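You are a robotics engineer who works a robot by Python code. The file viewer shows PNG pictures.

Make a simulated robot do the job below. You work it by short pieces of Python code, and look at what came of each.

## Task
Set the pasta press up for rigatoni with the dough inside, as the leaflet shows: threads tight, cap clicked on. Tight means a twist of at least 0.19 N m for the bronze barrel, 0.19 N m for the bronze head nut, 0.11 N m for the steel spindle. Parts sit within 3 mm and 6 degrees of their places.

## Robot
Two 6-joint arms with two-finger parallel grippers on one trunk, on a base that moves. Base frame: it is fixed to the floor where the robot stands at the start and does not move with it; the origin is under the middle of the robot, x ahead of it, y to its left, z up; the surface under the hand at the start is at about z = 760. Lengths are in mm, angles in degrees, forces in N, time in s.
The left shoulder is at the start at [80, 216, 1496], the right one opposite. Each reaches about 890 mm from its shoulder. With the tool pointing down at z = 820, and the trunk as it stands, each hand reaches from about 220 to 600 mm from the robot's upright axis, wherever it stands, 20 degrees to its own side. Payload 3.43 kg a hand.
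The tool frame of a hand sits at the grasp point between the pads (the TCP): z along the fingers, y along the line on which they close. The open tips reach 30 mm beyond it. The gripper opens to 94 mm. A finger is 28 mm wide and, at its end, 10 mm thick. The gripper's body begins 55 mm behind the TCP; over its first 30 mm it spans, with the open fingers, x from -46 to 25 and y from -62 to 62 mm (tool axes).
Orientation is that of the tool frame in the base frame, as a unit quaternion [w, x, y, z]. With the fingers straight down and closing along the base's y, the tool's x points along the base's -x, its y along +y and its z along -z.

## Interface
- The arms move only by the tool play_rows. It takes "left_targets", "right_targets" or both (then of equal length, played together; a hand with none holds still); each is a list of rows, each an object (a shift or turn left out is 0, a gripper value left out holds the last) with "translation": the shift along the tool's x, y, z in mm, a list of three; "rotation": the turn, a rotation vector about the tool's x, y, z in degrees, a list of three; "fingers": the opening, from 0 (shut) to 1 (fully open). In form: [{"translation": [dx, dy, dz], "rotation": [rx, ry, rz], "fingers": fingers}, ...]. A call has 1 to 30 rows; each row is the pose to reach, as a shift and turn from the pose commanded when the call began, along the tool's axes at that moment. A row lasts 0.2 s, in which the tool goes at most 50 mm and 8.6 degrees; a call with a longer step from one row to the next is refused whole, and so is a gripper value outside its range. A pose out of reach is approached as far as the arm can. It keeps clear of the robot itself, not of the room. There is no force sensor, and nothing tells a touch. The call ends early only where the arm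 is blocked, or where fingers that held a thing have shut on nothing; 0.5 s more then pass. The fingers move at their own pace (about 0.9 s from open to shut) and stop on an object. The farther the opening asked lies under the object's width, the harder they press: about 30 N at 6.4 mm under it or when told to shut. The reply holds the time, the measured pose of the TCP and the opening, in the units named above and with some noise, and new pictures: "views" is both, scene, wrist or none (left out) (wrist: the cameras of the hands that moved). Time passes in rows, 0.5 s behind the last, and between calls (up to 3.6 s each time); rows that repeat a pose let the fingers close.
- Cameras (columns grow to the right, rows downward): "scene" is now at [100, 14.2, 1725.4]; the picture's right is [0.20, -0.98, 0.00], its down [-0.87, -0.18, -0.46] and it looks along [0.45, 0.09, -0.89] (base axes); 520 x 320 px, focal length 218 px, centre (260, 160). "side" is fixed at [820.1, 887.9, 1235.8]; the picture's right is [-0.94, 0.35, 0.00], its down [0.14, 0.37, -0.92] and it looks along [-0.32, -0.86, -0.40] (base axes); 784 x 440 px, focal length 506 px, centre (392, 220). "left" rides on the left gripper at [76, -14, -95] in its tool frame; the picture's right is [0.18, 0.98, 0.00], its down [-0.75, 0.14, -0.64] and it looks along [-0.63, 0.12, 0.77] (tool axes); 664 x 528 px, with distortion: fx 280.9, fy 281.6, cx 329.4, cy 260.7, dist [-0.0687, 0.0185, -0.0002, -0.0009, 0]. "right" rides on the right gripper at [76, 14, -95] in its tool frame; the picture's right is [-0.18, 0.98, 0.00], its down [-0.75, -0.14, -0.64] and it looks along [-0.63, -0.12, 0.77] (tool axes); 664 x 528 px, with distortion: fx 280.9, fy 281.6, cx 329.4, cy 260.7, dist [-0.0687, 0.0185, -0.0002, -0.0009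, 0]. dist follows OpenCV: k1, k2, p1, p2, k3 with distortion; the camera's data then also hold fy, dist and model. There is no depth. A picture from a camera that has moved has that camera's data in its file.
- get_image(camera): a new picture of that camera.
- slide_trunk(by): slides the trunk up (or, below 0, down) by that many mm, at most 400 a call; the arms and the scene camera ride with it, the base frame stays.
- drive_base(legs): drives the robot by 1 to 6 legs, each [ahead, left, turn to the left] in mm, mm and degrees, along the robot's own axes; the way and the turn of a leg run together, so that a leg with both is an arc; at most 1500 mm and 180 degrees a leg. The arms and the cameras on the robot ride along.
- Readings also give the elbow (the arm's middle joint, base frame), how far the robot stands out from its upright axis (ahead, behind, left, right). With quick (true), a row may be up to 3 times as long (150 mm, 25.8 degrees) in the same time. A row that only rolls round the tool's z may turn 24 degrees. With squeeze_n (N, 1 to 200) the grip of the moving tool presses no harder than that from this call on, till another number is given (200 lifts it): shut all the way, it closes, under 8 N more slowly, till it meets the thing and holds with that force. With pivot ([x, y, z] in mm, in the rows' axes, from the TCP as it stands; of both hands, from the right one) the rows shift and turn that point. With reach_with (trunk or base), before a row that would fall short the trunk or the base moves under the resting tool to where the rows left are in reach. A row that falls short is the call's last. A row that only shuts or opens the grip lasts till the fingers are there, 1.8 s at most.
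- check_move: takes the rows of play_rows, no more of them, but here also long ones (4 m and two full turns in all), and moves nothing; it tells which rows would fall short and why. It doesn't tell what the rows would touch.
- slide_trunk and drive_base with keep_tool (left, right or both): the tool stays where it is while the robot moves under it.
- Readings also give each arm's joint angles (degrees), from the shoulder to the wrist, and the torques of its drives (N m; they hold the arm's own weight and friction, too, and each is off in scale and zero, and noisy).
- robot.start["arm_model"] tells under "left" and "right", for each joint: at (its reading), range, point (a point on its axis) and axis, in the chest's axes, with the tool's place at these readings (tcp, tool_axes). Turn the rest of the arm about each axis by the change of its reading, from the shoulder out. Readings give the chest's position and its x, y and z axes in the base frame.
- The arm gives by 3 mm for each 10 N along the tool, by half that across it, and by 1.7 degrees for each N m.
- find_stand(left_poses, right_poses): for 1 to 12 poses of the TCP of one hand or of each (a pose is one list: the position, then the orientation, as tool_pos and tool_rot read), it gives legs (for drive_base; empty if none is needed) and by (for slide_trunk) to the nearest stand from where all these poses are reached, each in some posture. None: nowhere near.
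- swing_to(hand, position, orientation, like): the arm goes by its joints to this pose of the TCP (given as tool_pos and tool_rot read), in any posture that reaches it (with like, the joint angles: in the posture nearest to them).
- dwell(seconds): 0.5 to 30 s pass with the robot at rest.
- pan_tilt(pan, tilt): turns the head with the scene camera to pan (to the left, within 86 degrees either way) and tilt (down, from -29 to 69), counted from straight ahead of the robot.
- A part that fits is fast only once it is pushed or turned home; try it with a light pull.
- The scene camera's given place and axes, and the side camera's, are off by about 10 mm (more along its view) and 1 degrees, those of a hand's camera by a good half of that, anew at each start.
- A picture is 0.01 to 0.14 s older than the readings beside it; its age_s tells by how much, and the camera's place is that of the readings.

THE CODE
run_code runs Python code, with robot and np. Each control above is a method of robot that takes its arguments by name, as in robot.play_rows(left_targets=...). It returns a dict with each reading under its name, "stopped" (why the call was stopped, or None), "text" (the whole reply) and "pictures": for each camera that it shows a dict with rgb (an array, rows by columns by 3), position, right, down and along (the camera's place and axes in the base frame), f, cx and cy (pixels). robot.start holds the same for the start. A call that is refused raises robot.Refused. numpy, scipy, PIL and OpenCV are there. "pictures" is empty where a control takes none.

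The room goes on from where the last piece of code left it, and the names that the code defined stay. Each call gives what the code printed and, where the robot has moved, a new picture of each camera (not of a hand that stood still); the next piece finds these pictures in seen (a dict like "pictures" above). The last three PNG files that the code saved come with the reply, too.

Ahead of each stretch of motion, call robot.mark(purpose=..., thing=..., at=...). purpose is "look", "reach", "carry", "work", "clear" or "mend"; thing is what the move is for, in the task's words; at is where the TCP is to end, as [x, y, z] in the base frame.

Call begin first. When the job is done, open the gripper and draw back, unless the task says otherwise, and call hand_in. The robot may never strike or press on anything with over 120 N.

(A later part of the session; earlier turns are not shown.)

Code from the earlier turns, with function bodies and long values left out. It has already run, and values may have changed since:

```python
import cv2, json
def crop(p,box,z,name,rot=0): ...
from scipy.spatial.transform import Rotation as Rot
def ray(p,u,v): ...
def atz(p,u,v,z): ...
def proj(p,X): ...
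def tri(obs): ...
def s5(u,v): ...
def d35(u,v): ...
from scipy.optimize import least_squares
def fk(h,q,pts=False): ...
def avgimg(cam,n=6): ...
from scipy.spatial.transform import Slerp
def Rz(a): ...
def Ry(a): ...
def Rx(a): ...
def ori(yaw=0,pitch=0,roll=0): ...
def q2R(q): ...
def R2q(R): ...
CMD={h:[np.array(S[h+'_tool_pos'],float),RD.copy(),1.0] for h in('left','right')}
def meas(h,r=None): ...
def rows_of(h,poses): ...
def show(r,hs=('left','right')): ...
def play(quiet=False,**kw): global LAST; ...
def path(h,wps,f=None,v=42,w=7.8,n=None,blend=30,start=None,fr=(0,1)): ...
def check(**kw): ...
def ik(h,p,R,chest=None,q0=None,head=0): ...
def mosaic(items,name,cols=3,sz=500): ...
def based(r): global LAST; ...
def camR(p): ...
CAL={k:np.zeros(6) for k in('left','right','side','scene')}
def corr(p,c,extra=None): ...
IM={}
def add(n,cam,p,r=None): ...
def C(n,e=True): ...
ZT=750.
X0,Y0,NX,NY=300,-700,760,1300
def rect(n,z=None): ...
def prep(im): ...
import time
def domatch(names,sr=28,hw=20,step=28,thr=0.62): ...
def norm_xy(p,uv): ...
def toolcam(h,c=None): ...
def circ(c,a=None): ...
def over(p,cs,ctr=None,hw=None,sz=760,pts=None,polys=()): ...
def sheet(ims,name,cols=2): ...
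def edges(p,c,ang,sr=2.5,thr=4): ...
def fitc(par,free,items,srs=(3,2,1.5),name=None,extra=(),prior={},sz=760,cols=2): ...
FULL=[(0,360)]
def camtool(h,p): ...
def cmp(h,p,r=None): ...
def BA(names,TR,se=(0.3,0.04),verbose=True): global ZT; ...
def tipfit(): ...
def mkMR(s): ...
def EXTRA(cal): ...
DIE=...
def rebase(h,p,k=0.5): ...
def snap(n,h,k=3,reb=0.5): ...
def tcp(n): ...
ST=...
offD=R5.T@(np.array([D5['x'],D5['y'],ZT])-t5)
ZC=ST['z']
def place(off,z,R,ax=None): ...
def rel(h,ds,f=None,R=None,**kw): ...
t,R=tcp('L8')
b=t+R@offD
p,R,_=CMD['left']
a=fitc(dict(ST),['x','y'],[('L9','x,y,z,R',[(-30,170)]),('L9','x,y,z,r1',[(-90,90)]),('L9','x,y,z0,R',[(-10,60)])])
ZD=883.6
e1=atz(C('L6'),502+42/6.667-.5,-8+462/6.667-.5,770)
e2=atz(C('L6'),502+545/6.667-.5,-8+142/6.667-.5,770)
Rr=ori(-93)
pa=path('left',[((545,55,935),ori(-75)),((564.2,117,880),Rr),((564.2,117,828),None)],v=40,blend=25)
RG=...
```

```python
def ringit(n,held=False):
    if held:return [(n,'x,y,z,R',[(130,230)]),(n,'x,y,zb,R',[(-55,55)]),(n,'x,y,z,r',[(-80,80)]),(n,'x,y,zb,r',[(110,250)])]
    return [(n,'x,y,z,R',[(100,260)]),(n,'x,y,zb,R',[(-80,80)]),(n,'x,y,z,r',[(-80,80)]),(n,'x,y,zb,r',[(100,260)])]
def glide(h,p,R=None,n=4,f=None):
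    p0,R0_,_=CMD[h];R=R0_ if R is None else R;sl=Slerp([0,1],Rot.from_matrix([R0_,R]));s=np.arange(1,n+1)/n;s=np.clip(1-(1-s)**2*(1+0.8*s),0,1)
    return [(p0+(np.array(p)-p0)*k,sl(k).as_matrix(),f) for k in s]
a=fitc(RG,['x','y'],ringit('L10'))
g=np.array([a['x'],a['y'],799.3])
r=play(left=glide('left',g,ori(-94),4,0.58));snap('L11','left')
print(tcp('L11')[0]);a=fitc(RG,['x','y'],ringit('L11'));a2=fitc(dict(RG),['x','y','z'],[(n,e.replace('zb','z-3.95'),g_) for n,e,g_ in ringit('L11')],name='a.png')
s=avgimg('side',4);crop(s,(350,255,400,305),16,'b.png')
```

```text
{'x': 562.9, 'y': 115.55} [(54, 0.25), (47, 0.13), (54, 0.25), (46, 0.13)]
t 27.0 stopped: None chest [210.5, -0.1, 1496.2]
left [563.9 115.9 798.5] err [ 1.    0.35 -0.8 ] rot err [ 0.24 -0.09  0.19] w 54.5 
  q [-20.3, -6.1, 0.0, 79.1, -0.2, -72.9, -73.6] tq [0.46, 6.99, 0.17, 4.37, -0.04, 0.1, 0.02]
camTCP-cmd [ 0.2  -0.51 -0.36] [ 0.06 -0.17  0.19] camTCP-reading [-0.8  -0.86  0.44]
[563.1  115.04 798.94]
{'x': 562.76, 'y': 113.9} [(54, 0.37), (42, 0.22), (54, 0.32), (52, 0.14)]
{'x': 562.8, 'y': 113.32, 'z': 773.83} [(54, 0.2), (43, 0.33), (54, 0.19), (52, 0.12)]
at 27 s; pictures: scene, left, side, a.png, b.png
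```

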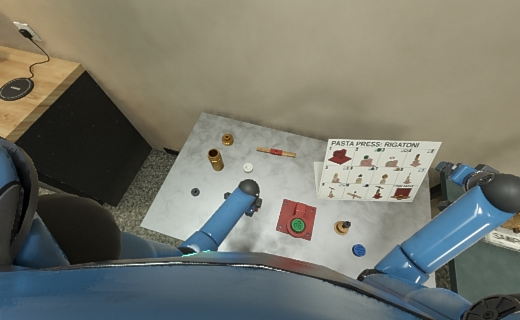

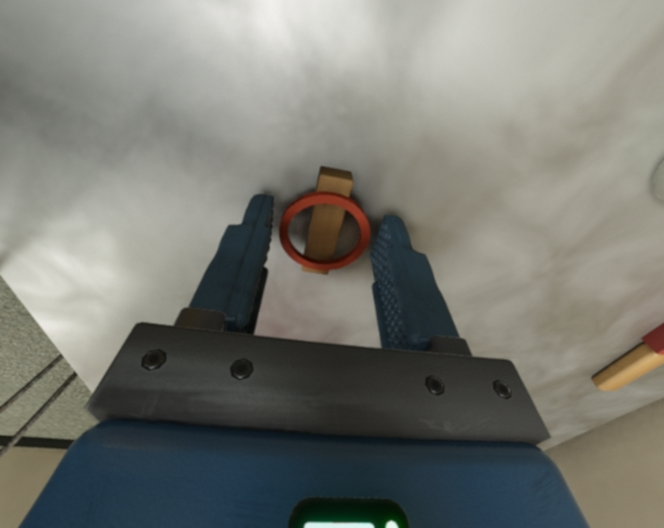

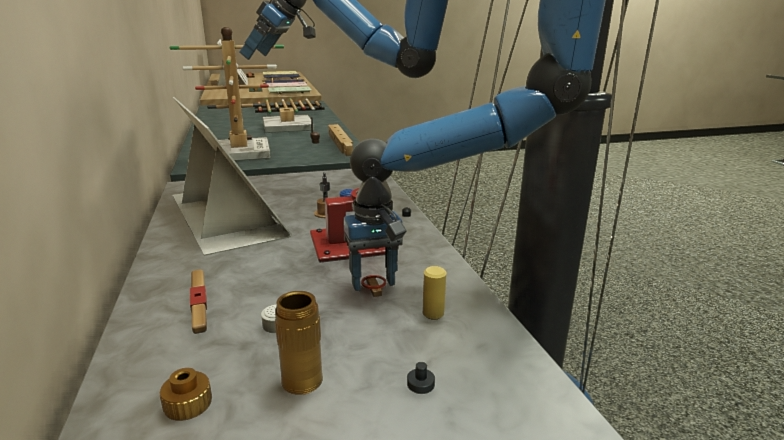

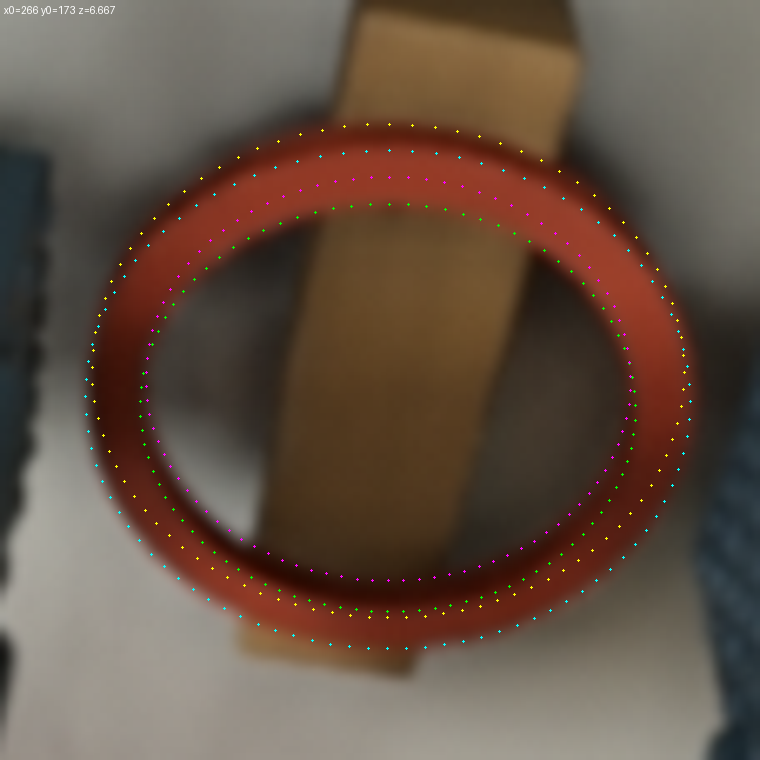

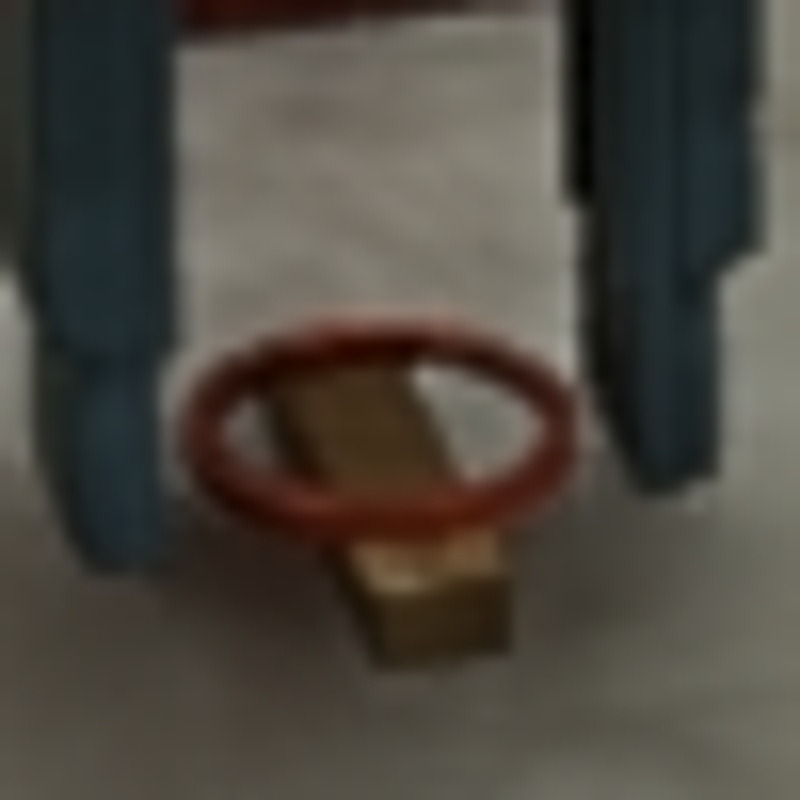

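```python
def grip(h,n,**kw):
    p,R,_=CMD[h];return play(**{h:[(p,R,0.0)]},squeeze_n=n,**kw)
r=grip('left',8)
assert 42<r['left_gripper_width']<47.5
p=CMD['left'][0];Rs=ori(-60)
robot.mark(purpose='carry',thing='seal ring',at=[507,-80,914])
pa=path('left',[(p+[0,0,70],None),((545,55,940),ori(-82)),((507,-79,950),Rs),((506.5,-79.3,927),None)],v=38,blend=22);print(len(pa))
r=play(left=pa);snap('L12','left');t,R=tcp('L12');print(t)
hr=fitc(dict(RG,x=t[0]+.7,y=t[1]-1.3,z=t[2]-24.8),['x','y','z'],[(n,e.replace('zb','z-3.95'),g_) for n,e,g_ in ringit('L12',True)],name='a.png');print(np.array([hr['x'],hr['y'],hr['z']])-t)
a=fitc(dict(ST),['x','y'],[('L12','x,y,z,R',[(-30,90)]),('L12','x,y,z,r1',[(-70,70)]),('L12','x,y,z0,R',[(0,60)])],name='b.png',extra=[f'x,y,{ZD},22.8'])
```

```text
t 28.2 stopped: None chest [210.4, -0.1, 1496.2]
left [564.3 115.7 798. ] err [ 1.3   0.41 -1.12] rot err [ 0.21 -0.01  0.09] w 45.6 
  q [-20.3, -5.9, 0.0, 78.8, -0.2, -72.8, -73.5] tq [0.68, 7.15, 0.12, 4.19, 0.03, 0.06, -0.03]
11
t 30.8 stopped: None chest [210.7, -0.0, 1496.2]
left [506.3 -78.8 927.3] err [-0.2  0.5  0.3] rot err [0.  0.  0.1] w 45.6 
  q [-53.7, 1.6, 0.0, 94.6, 0.1, -96.2, -6.4] tq [0.84, 9.43, 0.39, 5.38, 0.09, 0.07, -0.06]
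camTCP-cmd [ 0.03 -0.59  1.65] [-0.03  0.1  -0.03] camTCP-reading [ 0.23 -1.09  1.35]
[506.53 -79.89 928.65]
{'x': 507.97, 'y': -81.6, 'z': 903.22} [(34, 0.17), (29, 0.99), (54, 0.28), (30, 0.55)]
[  1.43  -1.71 -25.43]
{'x': 506.35, 'y': -81.54} [(38, 0.15), (46, 0.14), (19, 0.14)]
at 31 s; pictures: scene, left, side, a.png, b.png
```

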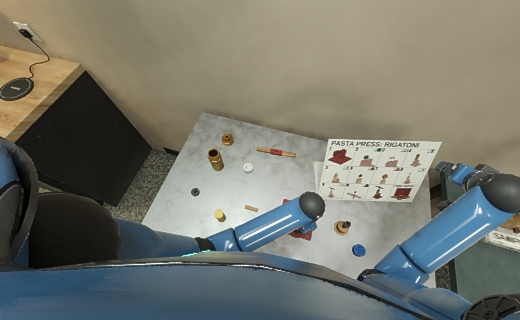

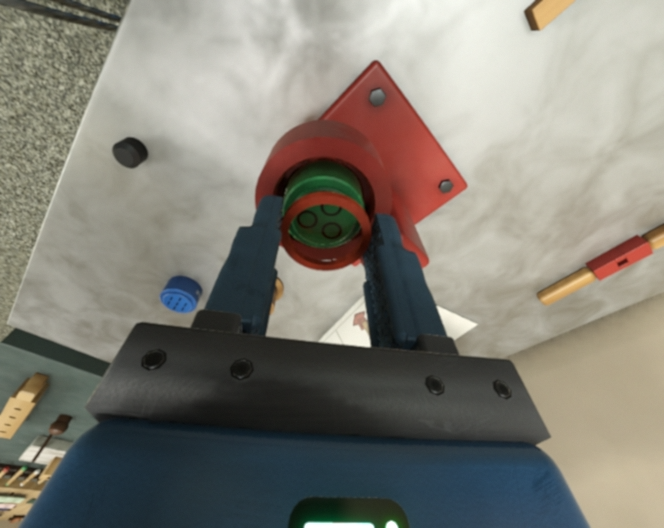

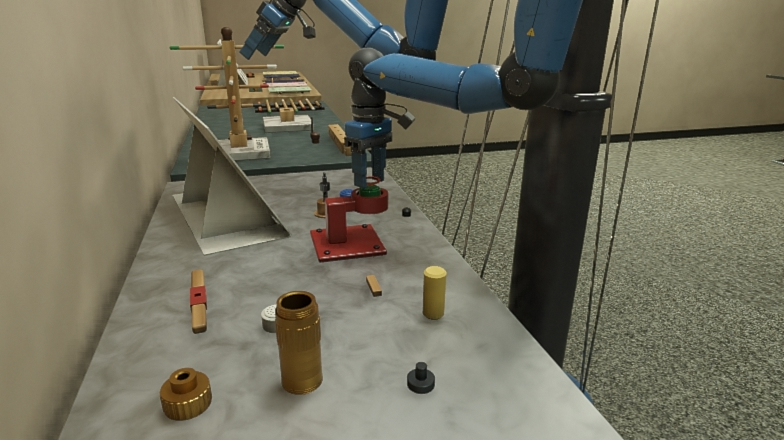

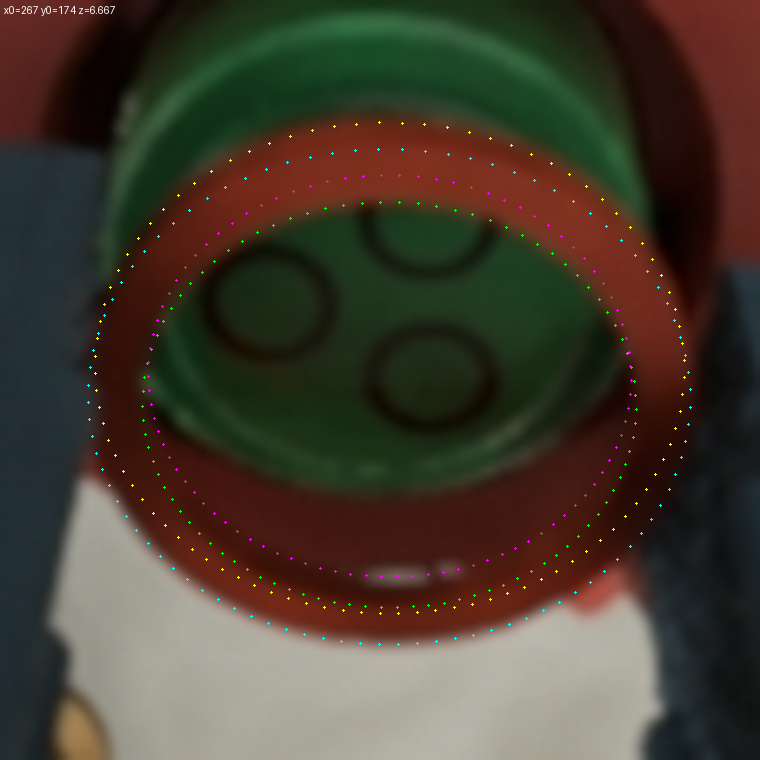

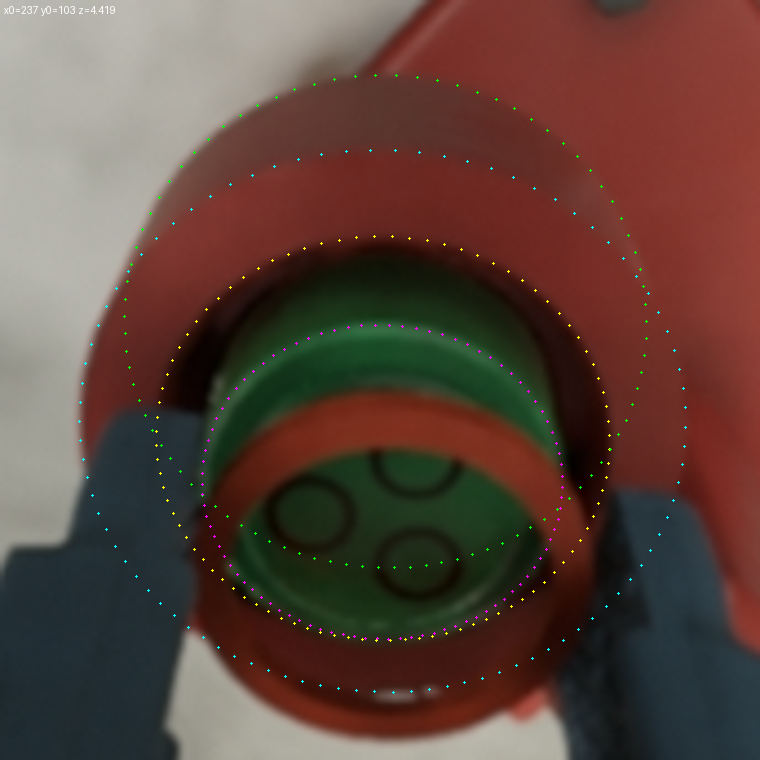

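```python
r=play(left=glide('left',CMD['left'][0]+[-1.5,-.4,-14.0],n=4));snap('L13','left',reb=0);t,R=tcp('L13');print(t)
hr=fitc(dict(RG,x=t[0]+1.2,y=t[1]-1.4,z=t[2]-24.8),['x','y'],[(n,e.replace('zb','z-3.95'),g_) for n,e,g_ in ringit('L13',True)],name='a.png');print(np.array([hr['x'],hr['y'],hr['z']])-t)
a=fitc(dict(ST),['x','y'],[('L13','x,y,z,R',[(-30,80)]),('L13','x,y,z,r1',[(-60,60)]),('L13','x,y,z0,R',[(0,60)])],name='b.png',extra=[f'x,y,{ZD},22.8'])
```

```text
t 31.7 stopped: None chest [210.4, -0.0, 1496.3]
left [506.7 -79.3 915.1] err [1.68 0.7  1.28] rot err [-0.04 -0.15  0.11] w 45.6 
  q [-54.0, 1.5, 0.0, 92.6, 0.0, -94.0, -6.2] tq [-0.21, 7.96, 0.31, 3.36, 0.51, 0.25, -0.03]
camTCP-cmd [-1.02  0.8   3.07] [-0.01 -0.13 -0.04] camTCP-reading [-2.7   0.1   1.79]
[504.   -79.2  916.89]
{'x': 505.3, 'y': -80.6} [(8, 0.52), (34, 0.65), (54, 0.26), (41, 0.26)]
[  1.3  -1.4 -24.8]
{'x': 505.8, 'y': -80.81} [(36, 0.17), (40, 0.22), (20, 0.19)]
at 32 s; pictures: scene, left, side, a.png, b.png
```

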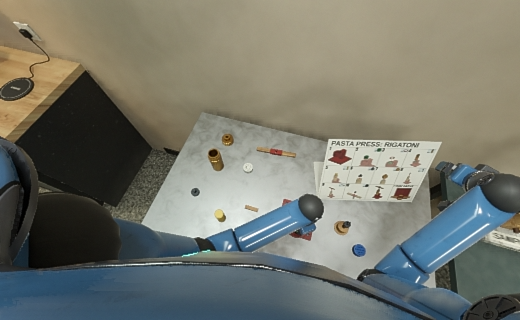

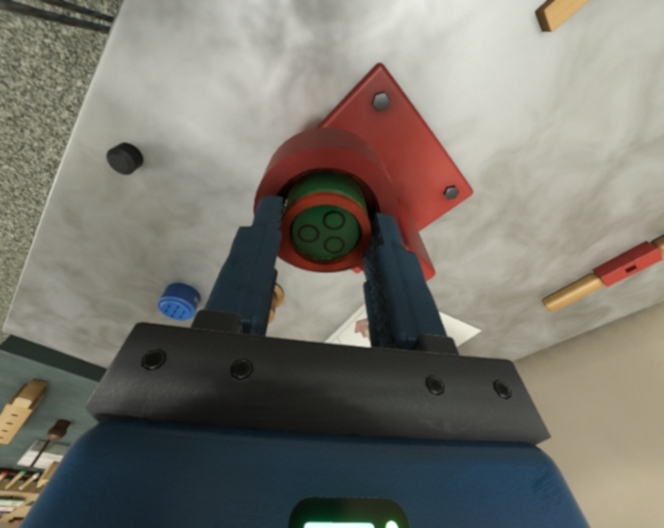

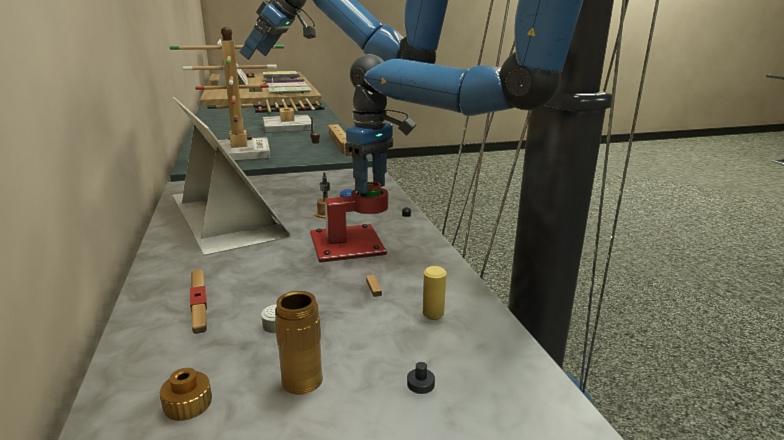

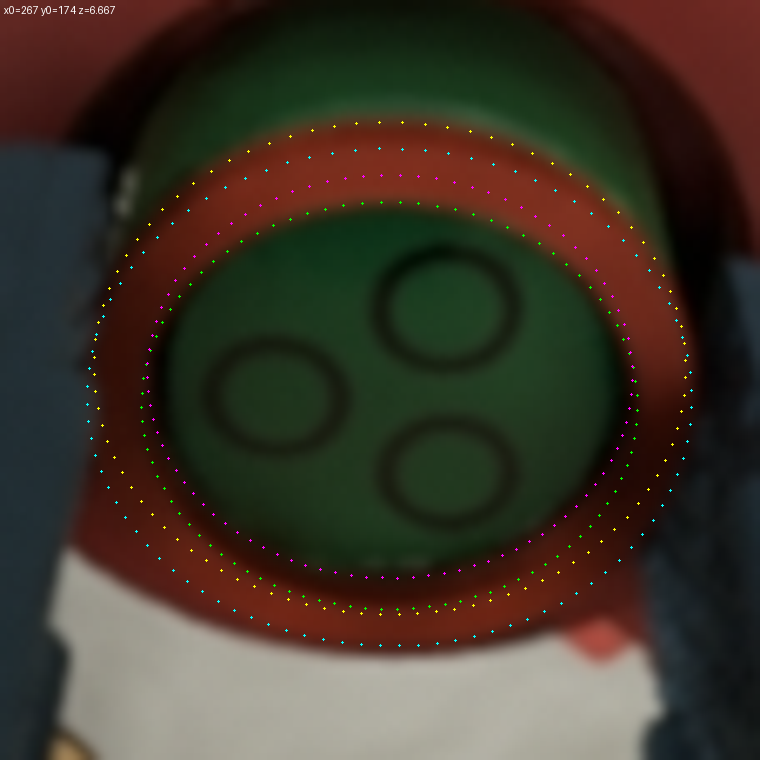

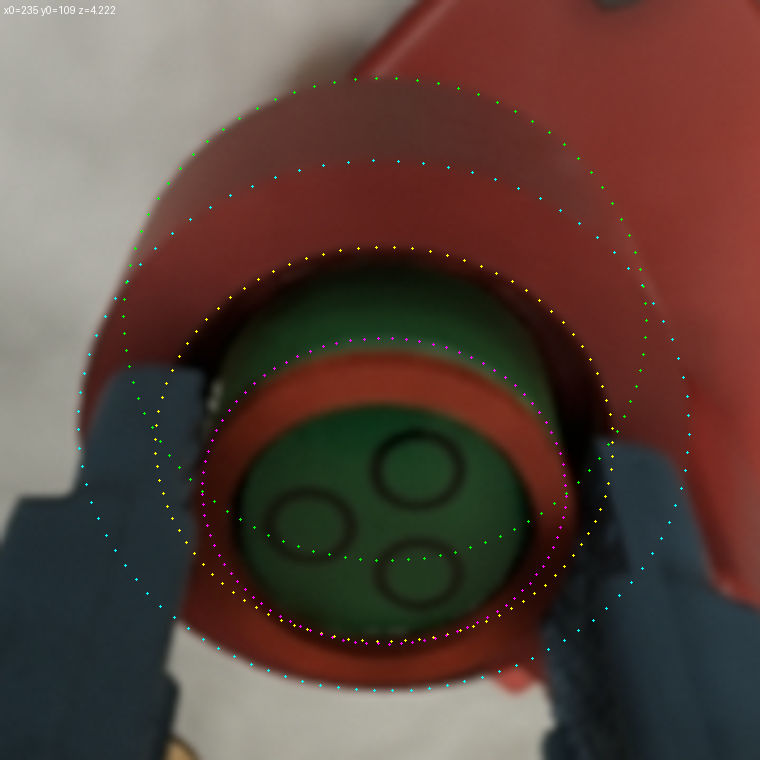

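```python
add('S5','side',avgimg('side',6))
NAMES=['L0','L1','R0','R1','S0','L2','L6','L7','L8','L9','L10','L11','L12','L13'];IM['L1']['loose']=1.5
t0=time.time();TR=domatch(NAMES,sr=5,step=20,thr=0.7);BA(NAMES,TR,se=(0.7,0.1));print(time.time()-t0)
def tcp(n):
    i=IM[n];h=i['cam'];return camtool(h,corr(i['p'],np.zeros(6),i['e']))
for n in NAMES[5:]:
    r_=IM[n]['r'];print(n,'true',tcp(n)[0],'-cam',tcp(n)[0]-camtool('left',IM[n]['p'])[0],'-read',tcp(n)[0]-meas('left',r_)[0],'-cmd',tcp(n)[0]-IM[n]['cmd'][0])
ST=fitc(ST,['x','y','z','R','r1','z0'],
 [('R0','x,y,z,R',FULL),('R0','x,y,z,r1',FULL),('S0','x,y,z,R',FULL),('S0','x,y,z0,R',[(-40,70)])]+
  [it for n in('L6','L7','L8','L9','L12','L13') for it in((n,'x,y,z,R',[(-30,80 if n not in('L6','L9') else 125)]),(n,'x,y,z,r1',[(-60,60)]),(n,'x,y,z0,R',[(0,60)]))],srs=(3,2,1.5,1))
for n in('L6','L7','L8','L9','L12','L13'):fitc(dict(ST),['x','y'],[(n,'x,y,z,R',[(-30,80)]),(n,'x,y,z,r1',[(-60,60)]),(n,'x,y,z0,R',[(0,60)])])
sheet([over('S5',[],(370,192),22),over('S3',[],(370,192),22)],'a.png')
```

```text
ZT 759.17 +- 0.5
left [ 1.32 -5.23 -0.24 -0.42  0.29  0.11] +- [0.18 0.2  0.39 0.03 0.04 0.05]
right [-3.19 -1.67 -4.49 -0.07  0.62  0.68] +- [0.27 0.26 0.45 0.07 0.08 0.07]
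side [ 6.3  -0.37 -1.74  0.62 -0.23 -0.51] +- [1.12 0.82 1.18 0.1  0.11 0.1 ]
L0 [-0.35 -1.29 -0.48  0.09  0.08 -0.03] (213, 0.63)
L1 [ 0.18 -0.86  0.02 -0.04 -0.04 -0.04] (151, 0.43)
R0 [ 0.17 -0.17  0.66  0.    0.05 -0.03] (240, 0.53)
R1 [-1.95  0.3  -0.15  0.02 -0.03  0.06] (132, 0.43)
S0 [-0.03  0.02  0.01 -0.    0.01  0.  ] (337, 0.53)
L2 [-0.49 -1.07 -0.36 -0.09  0.1   0.04] (41, 0.88)
L6 [-0.22 -0.07 -0.98 -0.06 -0.09 -0.06] (295, 0.56)
L7 [ 0.98 -0.16 -0.43  0.08  0.01  0.03] (235, 0.66)
L8 [-0.38  0.15  1.05  0.04 -0.02 -0.04] (215, 0.59)
L9 [-0.24  1.47  1.43 -0.03 -0.05  0.08] (235, 0.78)
L10 [-0.23 -0.59  0.1  -0.06 -0.01  0.06] (71, 0.74)
L11 [ 0.59  1.16  0.49 -0.01  0.16 -0.01] (49, 0.76)
L12 [ 0.61  0.64 -0.68  0.06 -0.03  0.03] (237, 0.75)
L13 [ 1.44 -0.   -0.67  0.    0.06 -0.02] (226, 0.65)
6.062330007553101
L2 true [506.39 423.74 882.  ] -cam [-0.69 -1.17 -0.53] -read [-2.01 -1.56  1.2 ] -cmd [-5.61 -1.26  2.  ]
L6 true [506.88 -79.42 968.25] -cam [-0.12 -0.23 -0.84] -read [-0.22 -0.52  1.25] -cmd [ 0.88 -1.42 -1.75]
L7 true [509.14 -81.32 917.4 ] -cam [ 0.99  0.01 -0.51] -read [-0.16  0.68 -0.  ] -cmd [ 1.25 -0.25 -1.74]
L8 true [506.98 -82.01 906.99] -cam [-0.39  0.18  1.03] -read [-1.12 -0.81  0.89] -cmd [ 0.36 -0.51  0.97]
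L9 true [507.12 -82.78 951.03] -cam [-0.08  1.5   1.52] -read [-0.48  0.12  1.33] -cmd [ 0.5  -1.29  0.  ]
L10 true [562.73 118.3  827.88] -cam [-0.14 -0.68  0.18] -read [-0.77  0.3   1.78] -cmd [-1.47  1.3  -0.12]
L11 true [563.42 116.17 799.43] -cam [0.33 1.13 0.49] -read [-0.48  0.27  0.93] -cmd [0.53 0.62 0.13]
L12 true [507.22 -79.13 927.93] -cam [ 0.69  0.76 -0.72] -read [ 0.92 -0.33  0.63] -cmd [0.72 0.17 0.93]
L13 true [505.32 -79.22 916.16] -cam [ 1.32 -0.02 -0.73] -read [-1.38  0.08  1.06] -cmd [0.3  0.78 2.34]
{'x': 506.7, 'y': -80.27, 'z': 875.08, 'R': 39.7, 'r1': 29.81, 'z0': 841.69} [(83, 0.13), (97, 0.25), (111, 0.13), (37, 0.11), (43, 0.24), (38, 0.13), (20, 0.13), (29, 0.22), (40, 0.14), (18, 0.19), (37, 0.22), (40, 0.19), (19, 0.11), (47, 0.22), (40, 0.14), (20, 0.13), (33, 0.22), (35, 0.13), (19, 0.01), (35, 0.23), (40, 0.25), (20, 0.24)]
{'x': 506.68, 'y': -80.34} [(32, 0.23), (40, 0.14), (20, 0.15)]
{'x': 506.71, 'y': -80.23} [(31, 0.19), (40, 0.17), (19, 0.16)]
{'x': 506.74, 'y': -80.32} [(37, 0.18), (40, 0.11), (19, 0.17)]
{'x': 506.64, 'y': -80.26} [(33, 0.14), (40, 0.12), (20, 0.12)]
{'x': 506.7, 'y': -80.27} [(35, 0.14), (38, 0.19), (19, 0.14)]
{'x': 506.7, 'y': -80.4} [(36, 0.14), (40, 0.23), (20, 0.24)]
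at 32 s; pictures: a.png
```

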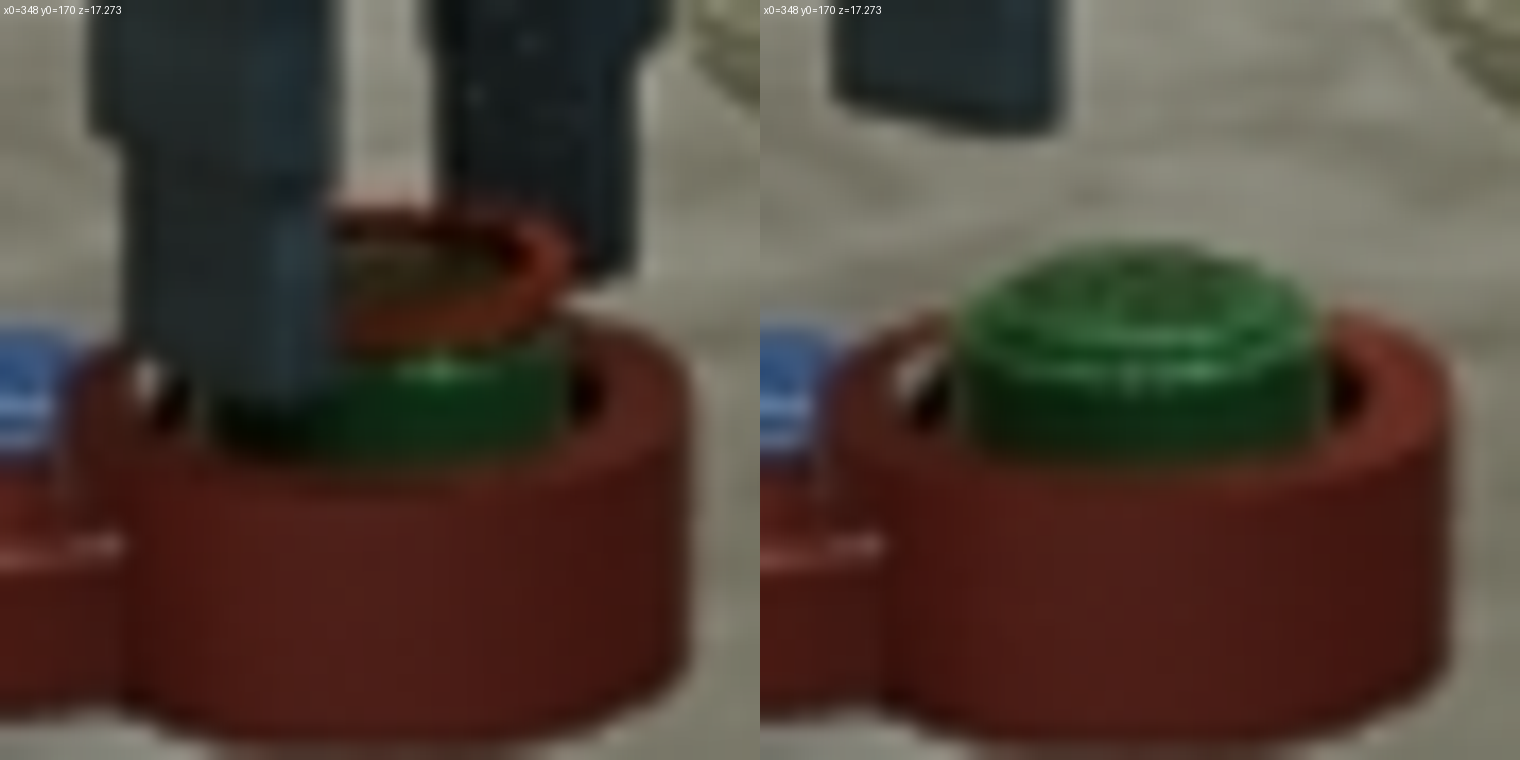

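```python
AX=np.array([ST['x'],ST['y']]);ZC=ST['z']
d=fitc(dict(x=506.5,y=-80.2,R=22.8,z=884,zb=886.7,rb=17.7),['x','y','z','R','zb','rb'],[('L9','x,y,z,R',FULL),('S3','x,y,z,R',[(-120,120)]),('S3','x,y,zb,rb',[(130,230)]),('L9','x,y,zb,rb',[(-100,100)]),('L9','x,y,z,rb',[(-40,40)]),('L12','x,y,z,R',[(-70,70),(160,200)])],srs=(2,1.5,1),name='a.png',sz=560,cols=3)
def px(x0,y0,z,*uv):return np.array(uv,float).reshape(-1,2)/z+[x0-.5,y0-.5]
for n,uv in(('L9',px(269,122,6.441,444,404,290,458,416,548)),('L13',px(267,174,6.667,446,308,277,396,447,473))):
    print(n,np.mean([atz(C(n),*u,d['zb']) for u in uv],0))
t,R=tcp('L13')
for zz in(24,24.5,25):hr=fitc(dict(RG,x=t[0]+1.2,y=t[1]-1.4,z=t[2]-zz),['x','y'],[(n,e.replace('zb','z-3.95'),g_) for n,e,g_ in ringit('L13',True)])
RG=fitc(dict(RG),['x','y','z','zb','R','r'],[it for n in('L6','L7','L9','R0','S0','L10','L11') for it in ringit(n)],srs=(3,1.5,1))
t,R=tcp('L11');o=R.T@(np.array([RG['x'],RG['y'],RG['zb']])-t);print(o);t,R=tcp('L13');print(t+R@o)
```

```text
{'x': 506.8, 'y': -80.37, 'z': 883.77, 'R': 23.21, 'zb': 887.09, 'rb': 18.34} [(118, 0.13), (71, 0.13), (34, 0.21), (64, 0.24), (9, 0.19), (61, 0.12)]
L9 [506.99 -80.47 887.09]
L13 [506.83 -80.91 887.09]
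{'x': 506.29, 'y': -80.25} [(7, 0.4), (31, 0.65), (54, 0.26), (43, 0.21)]
{'x': 506.53, 'y': -80.46} [(9, 0.49), (34, 0.67), (54, 0.23), (42, 0.31)]
{'x': 506.74, 'y': -80.7} [(11, 0.8), (33, 0.74), (54, 0.14), (41, 0.43)]
{'x': 562.95, 'y': 115.1, 'z': 775.05, 'zb': 771.62, 'R': 22.97, 'r': 18.62} [(53, 0.15), (44, 0.14), (52, 0.15), (48, 0.13), (40, 0.16), (36, 0.17), (44, 0.13), (40, 0.13), (45, 0.16), (36, 0.13), (51, 0.16), (48, 0.13), (54, 0.12), (53, 0.11), (54, 0.12), (54, 0.12), (13, 0.52), (33, 0.12), (28, 0.44), (42, 0.12), (54, 0.17), (45, 0.17), (54, 0.26), (51, 0.26), (53, 0.21), (41, 0.2), (54, 0.21), (53, 0.15)]
[-1.12 -0.41 27.81]
[505.53 -80.4  888.35]
at 32 s; pictures: a.png
```

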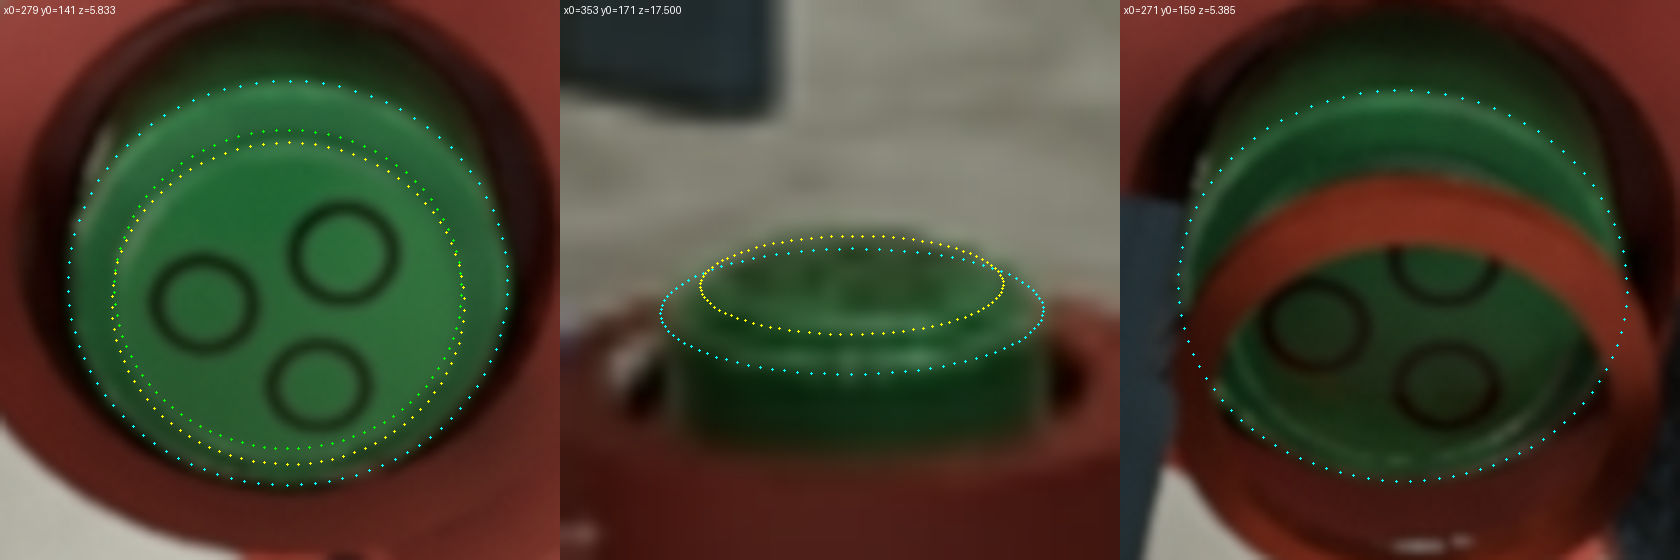

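```python
def buildmap(names):
    global MAP,MAPM
    Sx=np.zeros((NX,NY),np.float32);W=np.zeros((NX,NY),np.float32);gx,gy=np.meshgrid(np.arange(NX)+X0,np.arange(NY)+Y0,indexing='ij')
    for n in names:
        b,m=prep(rect(n));m=cv2.erode(m,np.ones((9,9),np.uint8));p=C(n);o=p['position'];d2=(gx-o[0])**2+(gy-o[1])**2+(ZT-o[2])**2
        w=m*cv2.GaussianBlur(m.astype(np.float32),(0,0),5)**3/(0.8+d2/p['f']/(o[2]-ZT))**2;Sx+=b*w;W+=w
    MAP=(Sx/np.maximum(W,1e-6)).astype(np.float32);MAPM=(W>1e-4)&~((gx>640)&(gy<-120))
def locate(n,sr=7,hw=18,step=14):
    i_=IM[n]
    for it in range(2):
        b,m=prep(rect(n));p=C(n);X=[];U=[]
        for i in range(hw+sr,NX-hw-sr,step):
            for j in range(hw+sr,NY-hw-sr,step):
                s0=np.s_[i-hw:i+hw+1,j-hw:j+hw+1]
                if not m[i,j] or m[s0].mean()<.97 or MAPM[s0].mean()<.9:continue
                c=cv2.matchTemplate(MAP[i-hw-sr:i+hw+sr+1,j-hw-sr:j+hw+sr+1],b[s0]*m[s0],cv2.TM_CCOEFF_NORMED);a,bb=np.unravel_index(c.argmax(),c.shape)
                if c[a,bb]<.7 or min(a,bb)==0 or max(a,bb)==2*sr:continue
                f=lambda l,m_,r:0.5*(l-r)/(l-2*m_+r)
                X.append([i+X0+a-sr+f(*c[a-1:a+2,bb]),j+Y0+bb-sr+f(*c[a,bb-1:bb+2]),ZT]);U.append([i+X0,j+Y0,ZT])
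        if len(X)<12:print('few matches',len(X));return
        X=np.array(X);U=proj(p,U)
        s=least_squares(lambda e:np.r_[(proj(corr(i_['p'],CAL[i_['cam']],e),X)-U).ravel()/.25,e[:3]/.9,e[3:]/.1],i_['e'],loss='soft_l1');i_['e']=s.x
    print(n,'located',len(X),'e',s.x,'res',round(float(np.median(abs(s.fun)))*.25,2))
def snap(n,h,k=3,reb=0.0):
    add(n,h,avgimg(h,k))
    if h in CMD:
        locate(n);t,R=tcp(n);print('true tcp',t,'-cmd',t-CMD[h][0],Rot.from_matrix(R@CMD[h][1].T).as_rotvec(degrees=True))
        CMD[h][0]=CMD[h][0]+reb*(t-CMD[h][0]);CMD[h][1]=Rot.from_rotvec(reb*Rot.from_matrix(R@CMD[h][1].T).as_rotvec()).as_matrix()@CMD[h][1]
buildmap(NAMES)
r=rel('left',[(.7,.3,0),(.7,.3,-1)]);snap('L14','left')
sheet([over('L13',[],(324,225),62),over('L14',[],(324,225),62)],'a.png')
```

```text
t 32.4 stopped: None chest [210.1, 1.3, 1496.5]
left [507.1 -79.8 914.6] err [ 1.38 -0.1   1.78] rot err [-0.1  -0.25  0.01] w 45.5 
  q [-54.0, 1.4, 0.0, 92.5, 0.0, -93.8, -6.2] tq [0.54, 6.6, 0.17, 3.24, 0.22, -0.06, -0.1]
L14 located 489 e [ 0.24  1.49  0.76 -0.01  0.03  0.03] res 0.06
true tcp [505.39 -79.28 915.52] -cmd [-0.33  0.41  2.7 ] [-0.03 -0.18 -0.07]
at 32 s; pictures: scene, side, a.png
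```

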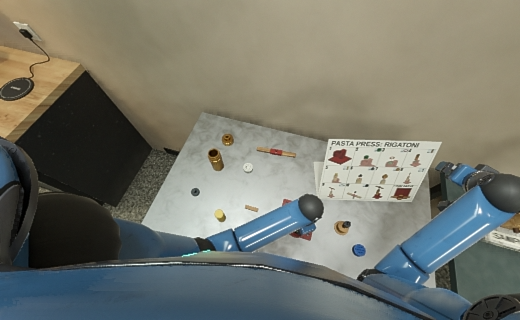

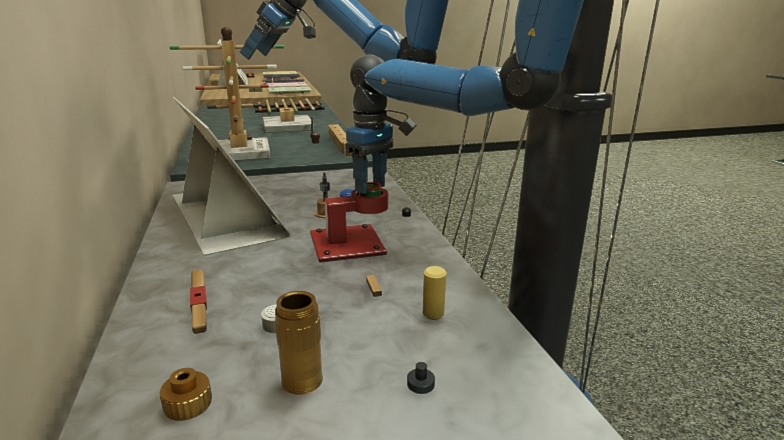

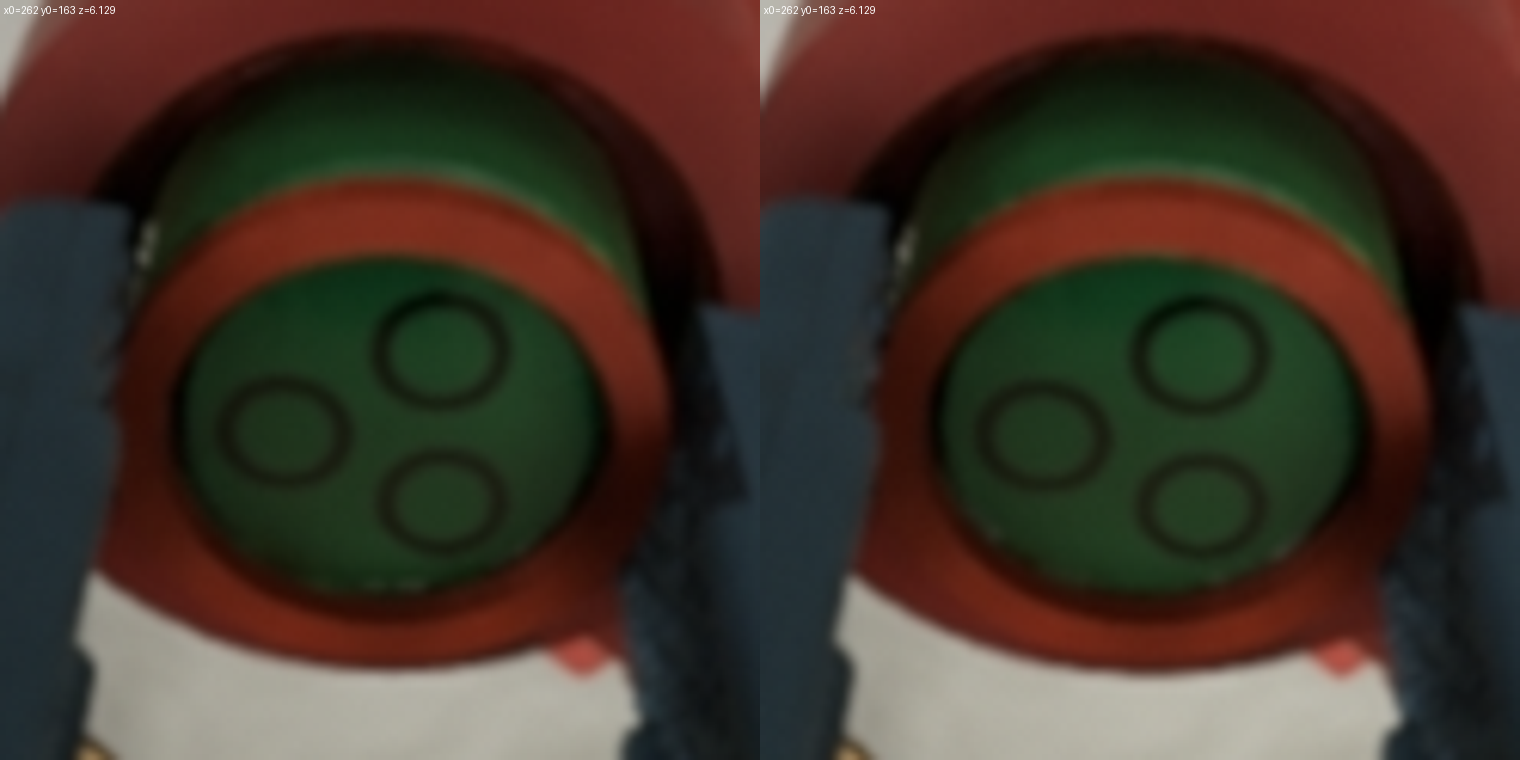

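```python
robot.mark(purpose='clear',thing='seal ring',at=[506,-80,950])
p,R,_=CMD['left']
r=play(left=[(p+[0,0,1.5],R,0.58),(p+[0,0,1.5],R,0.62)]+path('left',[(p+[0,0,38],None)],v=25,f=0.8));snap('L15','left');add('S6','side',avgimg('side',6))
hr=fitc(dict(RG,x=AX[0],y=AX[1],z=888),['x','y','z'],[(n,e.replace('zb','z-3.4'),g_) for n,e,g_ in ringit('L15')[:3]+ringit('S6')[:3]],name='a.png')
sheet([over('S5',[],(370,192),22),over('S6',[],(370,192),22)],'b.png')
```

```text
t 34.1 stopped: None chest [211.1, -0.3, 1496.4]
left [505.8 -77.8 949.7] err [ 0.08  1.9  -1.12] rot err [-0.14 -0.09  0.01] w 75.8 
  q [-53.9, 1.5, 0.0, 99.0, 0.0, -100.3, -6.3] tq [0.17, 10.24, -0.03, 4.76, -0.04, -0.07, -0.02]
L15 located 451 e [ 0.2  -0.16 -0.61 -0.01 -0.04  0.01] res 0.06
true tcp [506.07 -78.82 951.62] -cmd [0.35 0.88 0.8 ] [-0.14 -0.13 -0.08]
{'x': 506.84, 'y': -80.11, 'z': 888.03} [(54, 0.19), (41, 0.65), (54, 0.17), (54, 0.17), (24, 0.64), (52, 0.58)]
at 34 s; pictures: scene, left, side, a.png, b.png
```

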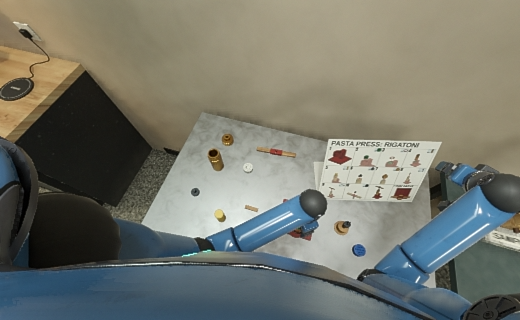

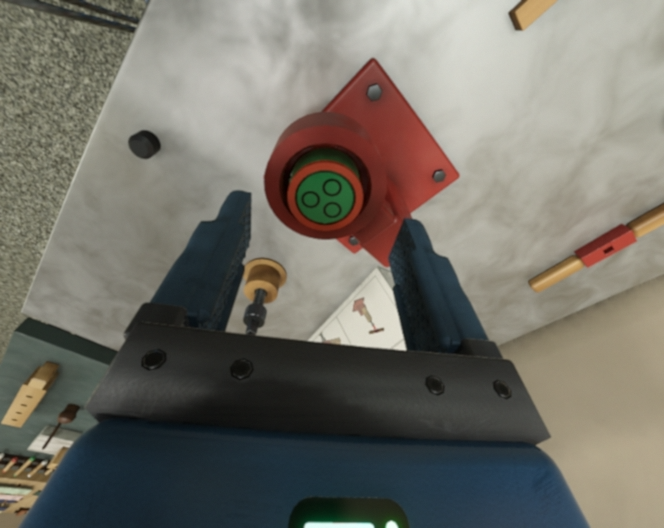

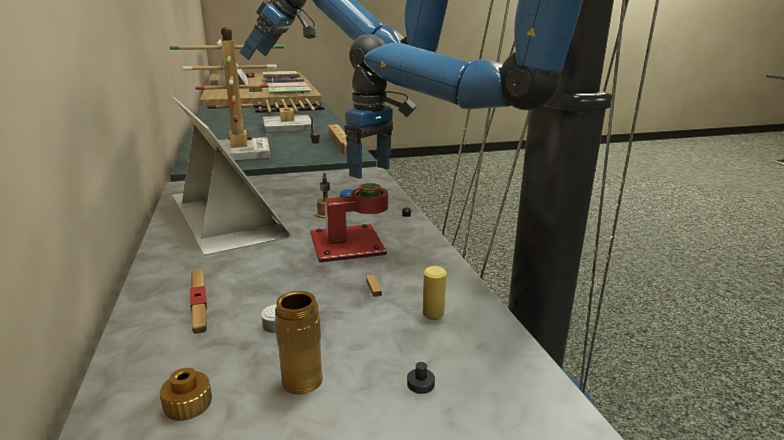

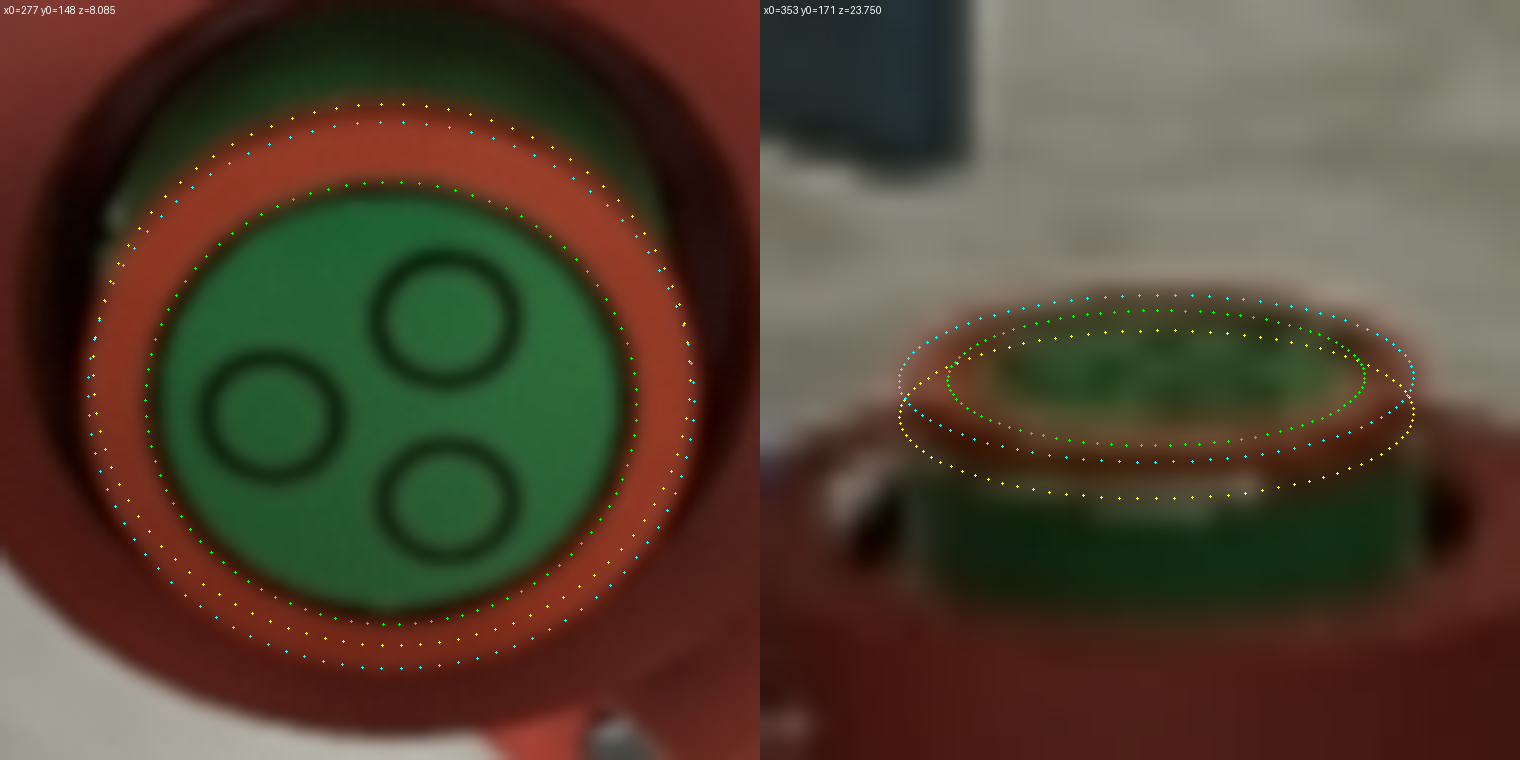

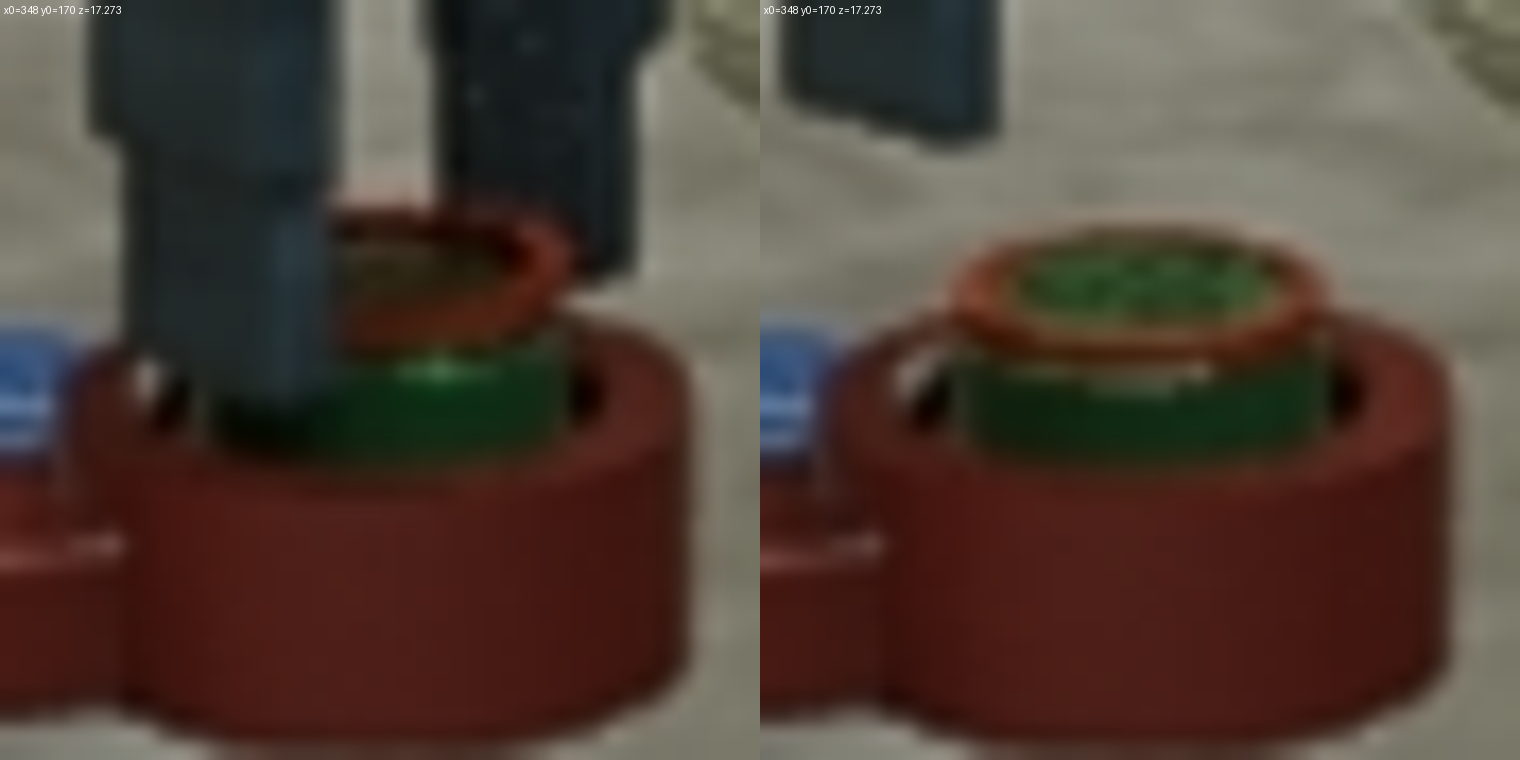

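```python
sheet([over('S6',[],(300,342),58),over('L1',[],(281,167),52)],'a.png')
sheet([over('S6',[],(186,394),32),over('L1',[],(275,243),26),over('S6',[],(421,378),20),over('S6',[],(434,292),32)],'b.png',2)
```

```text
at 34 s; pictures: a.png, b.png
```

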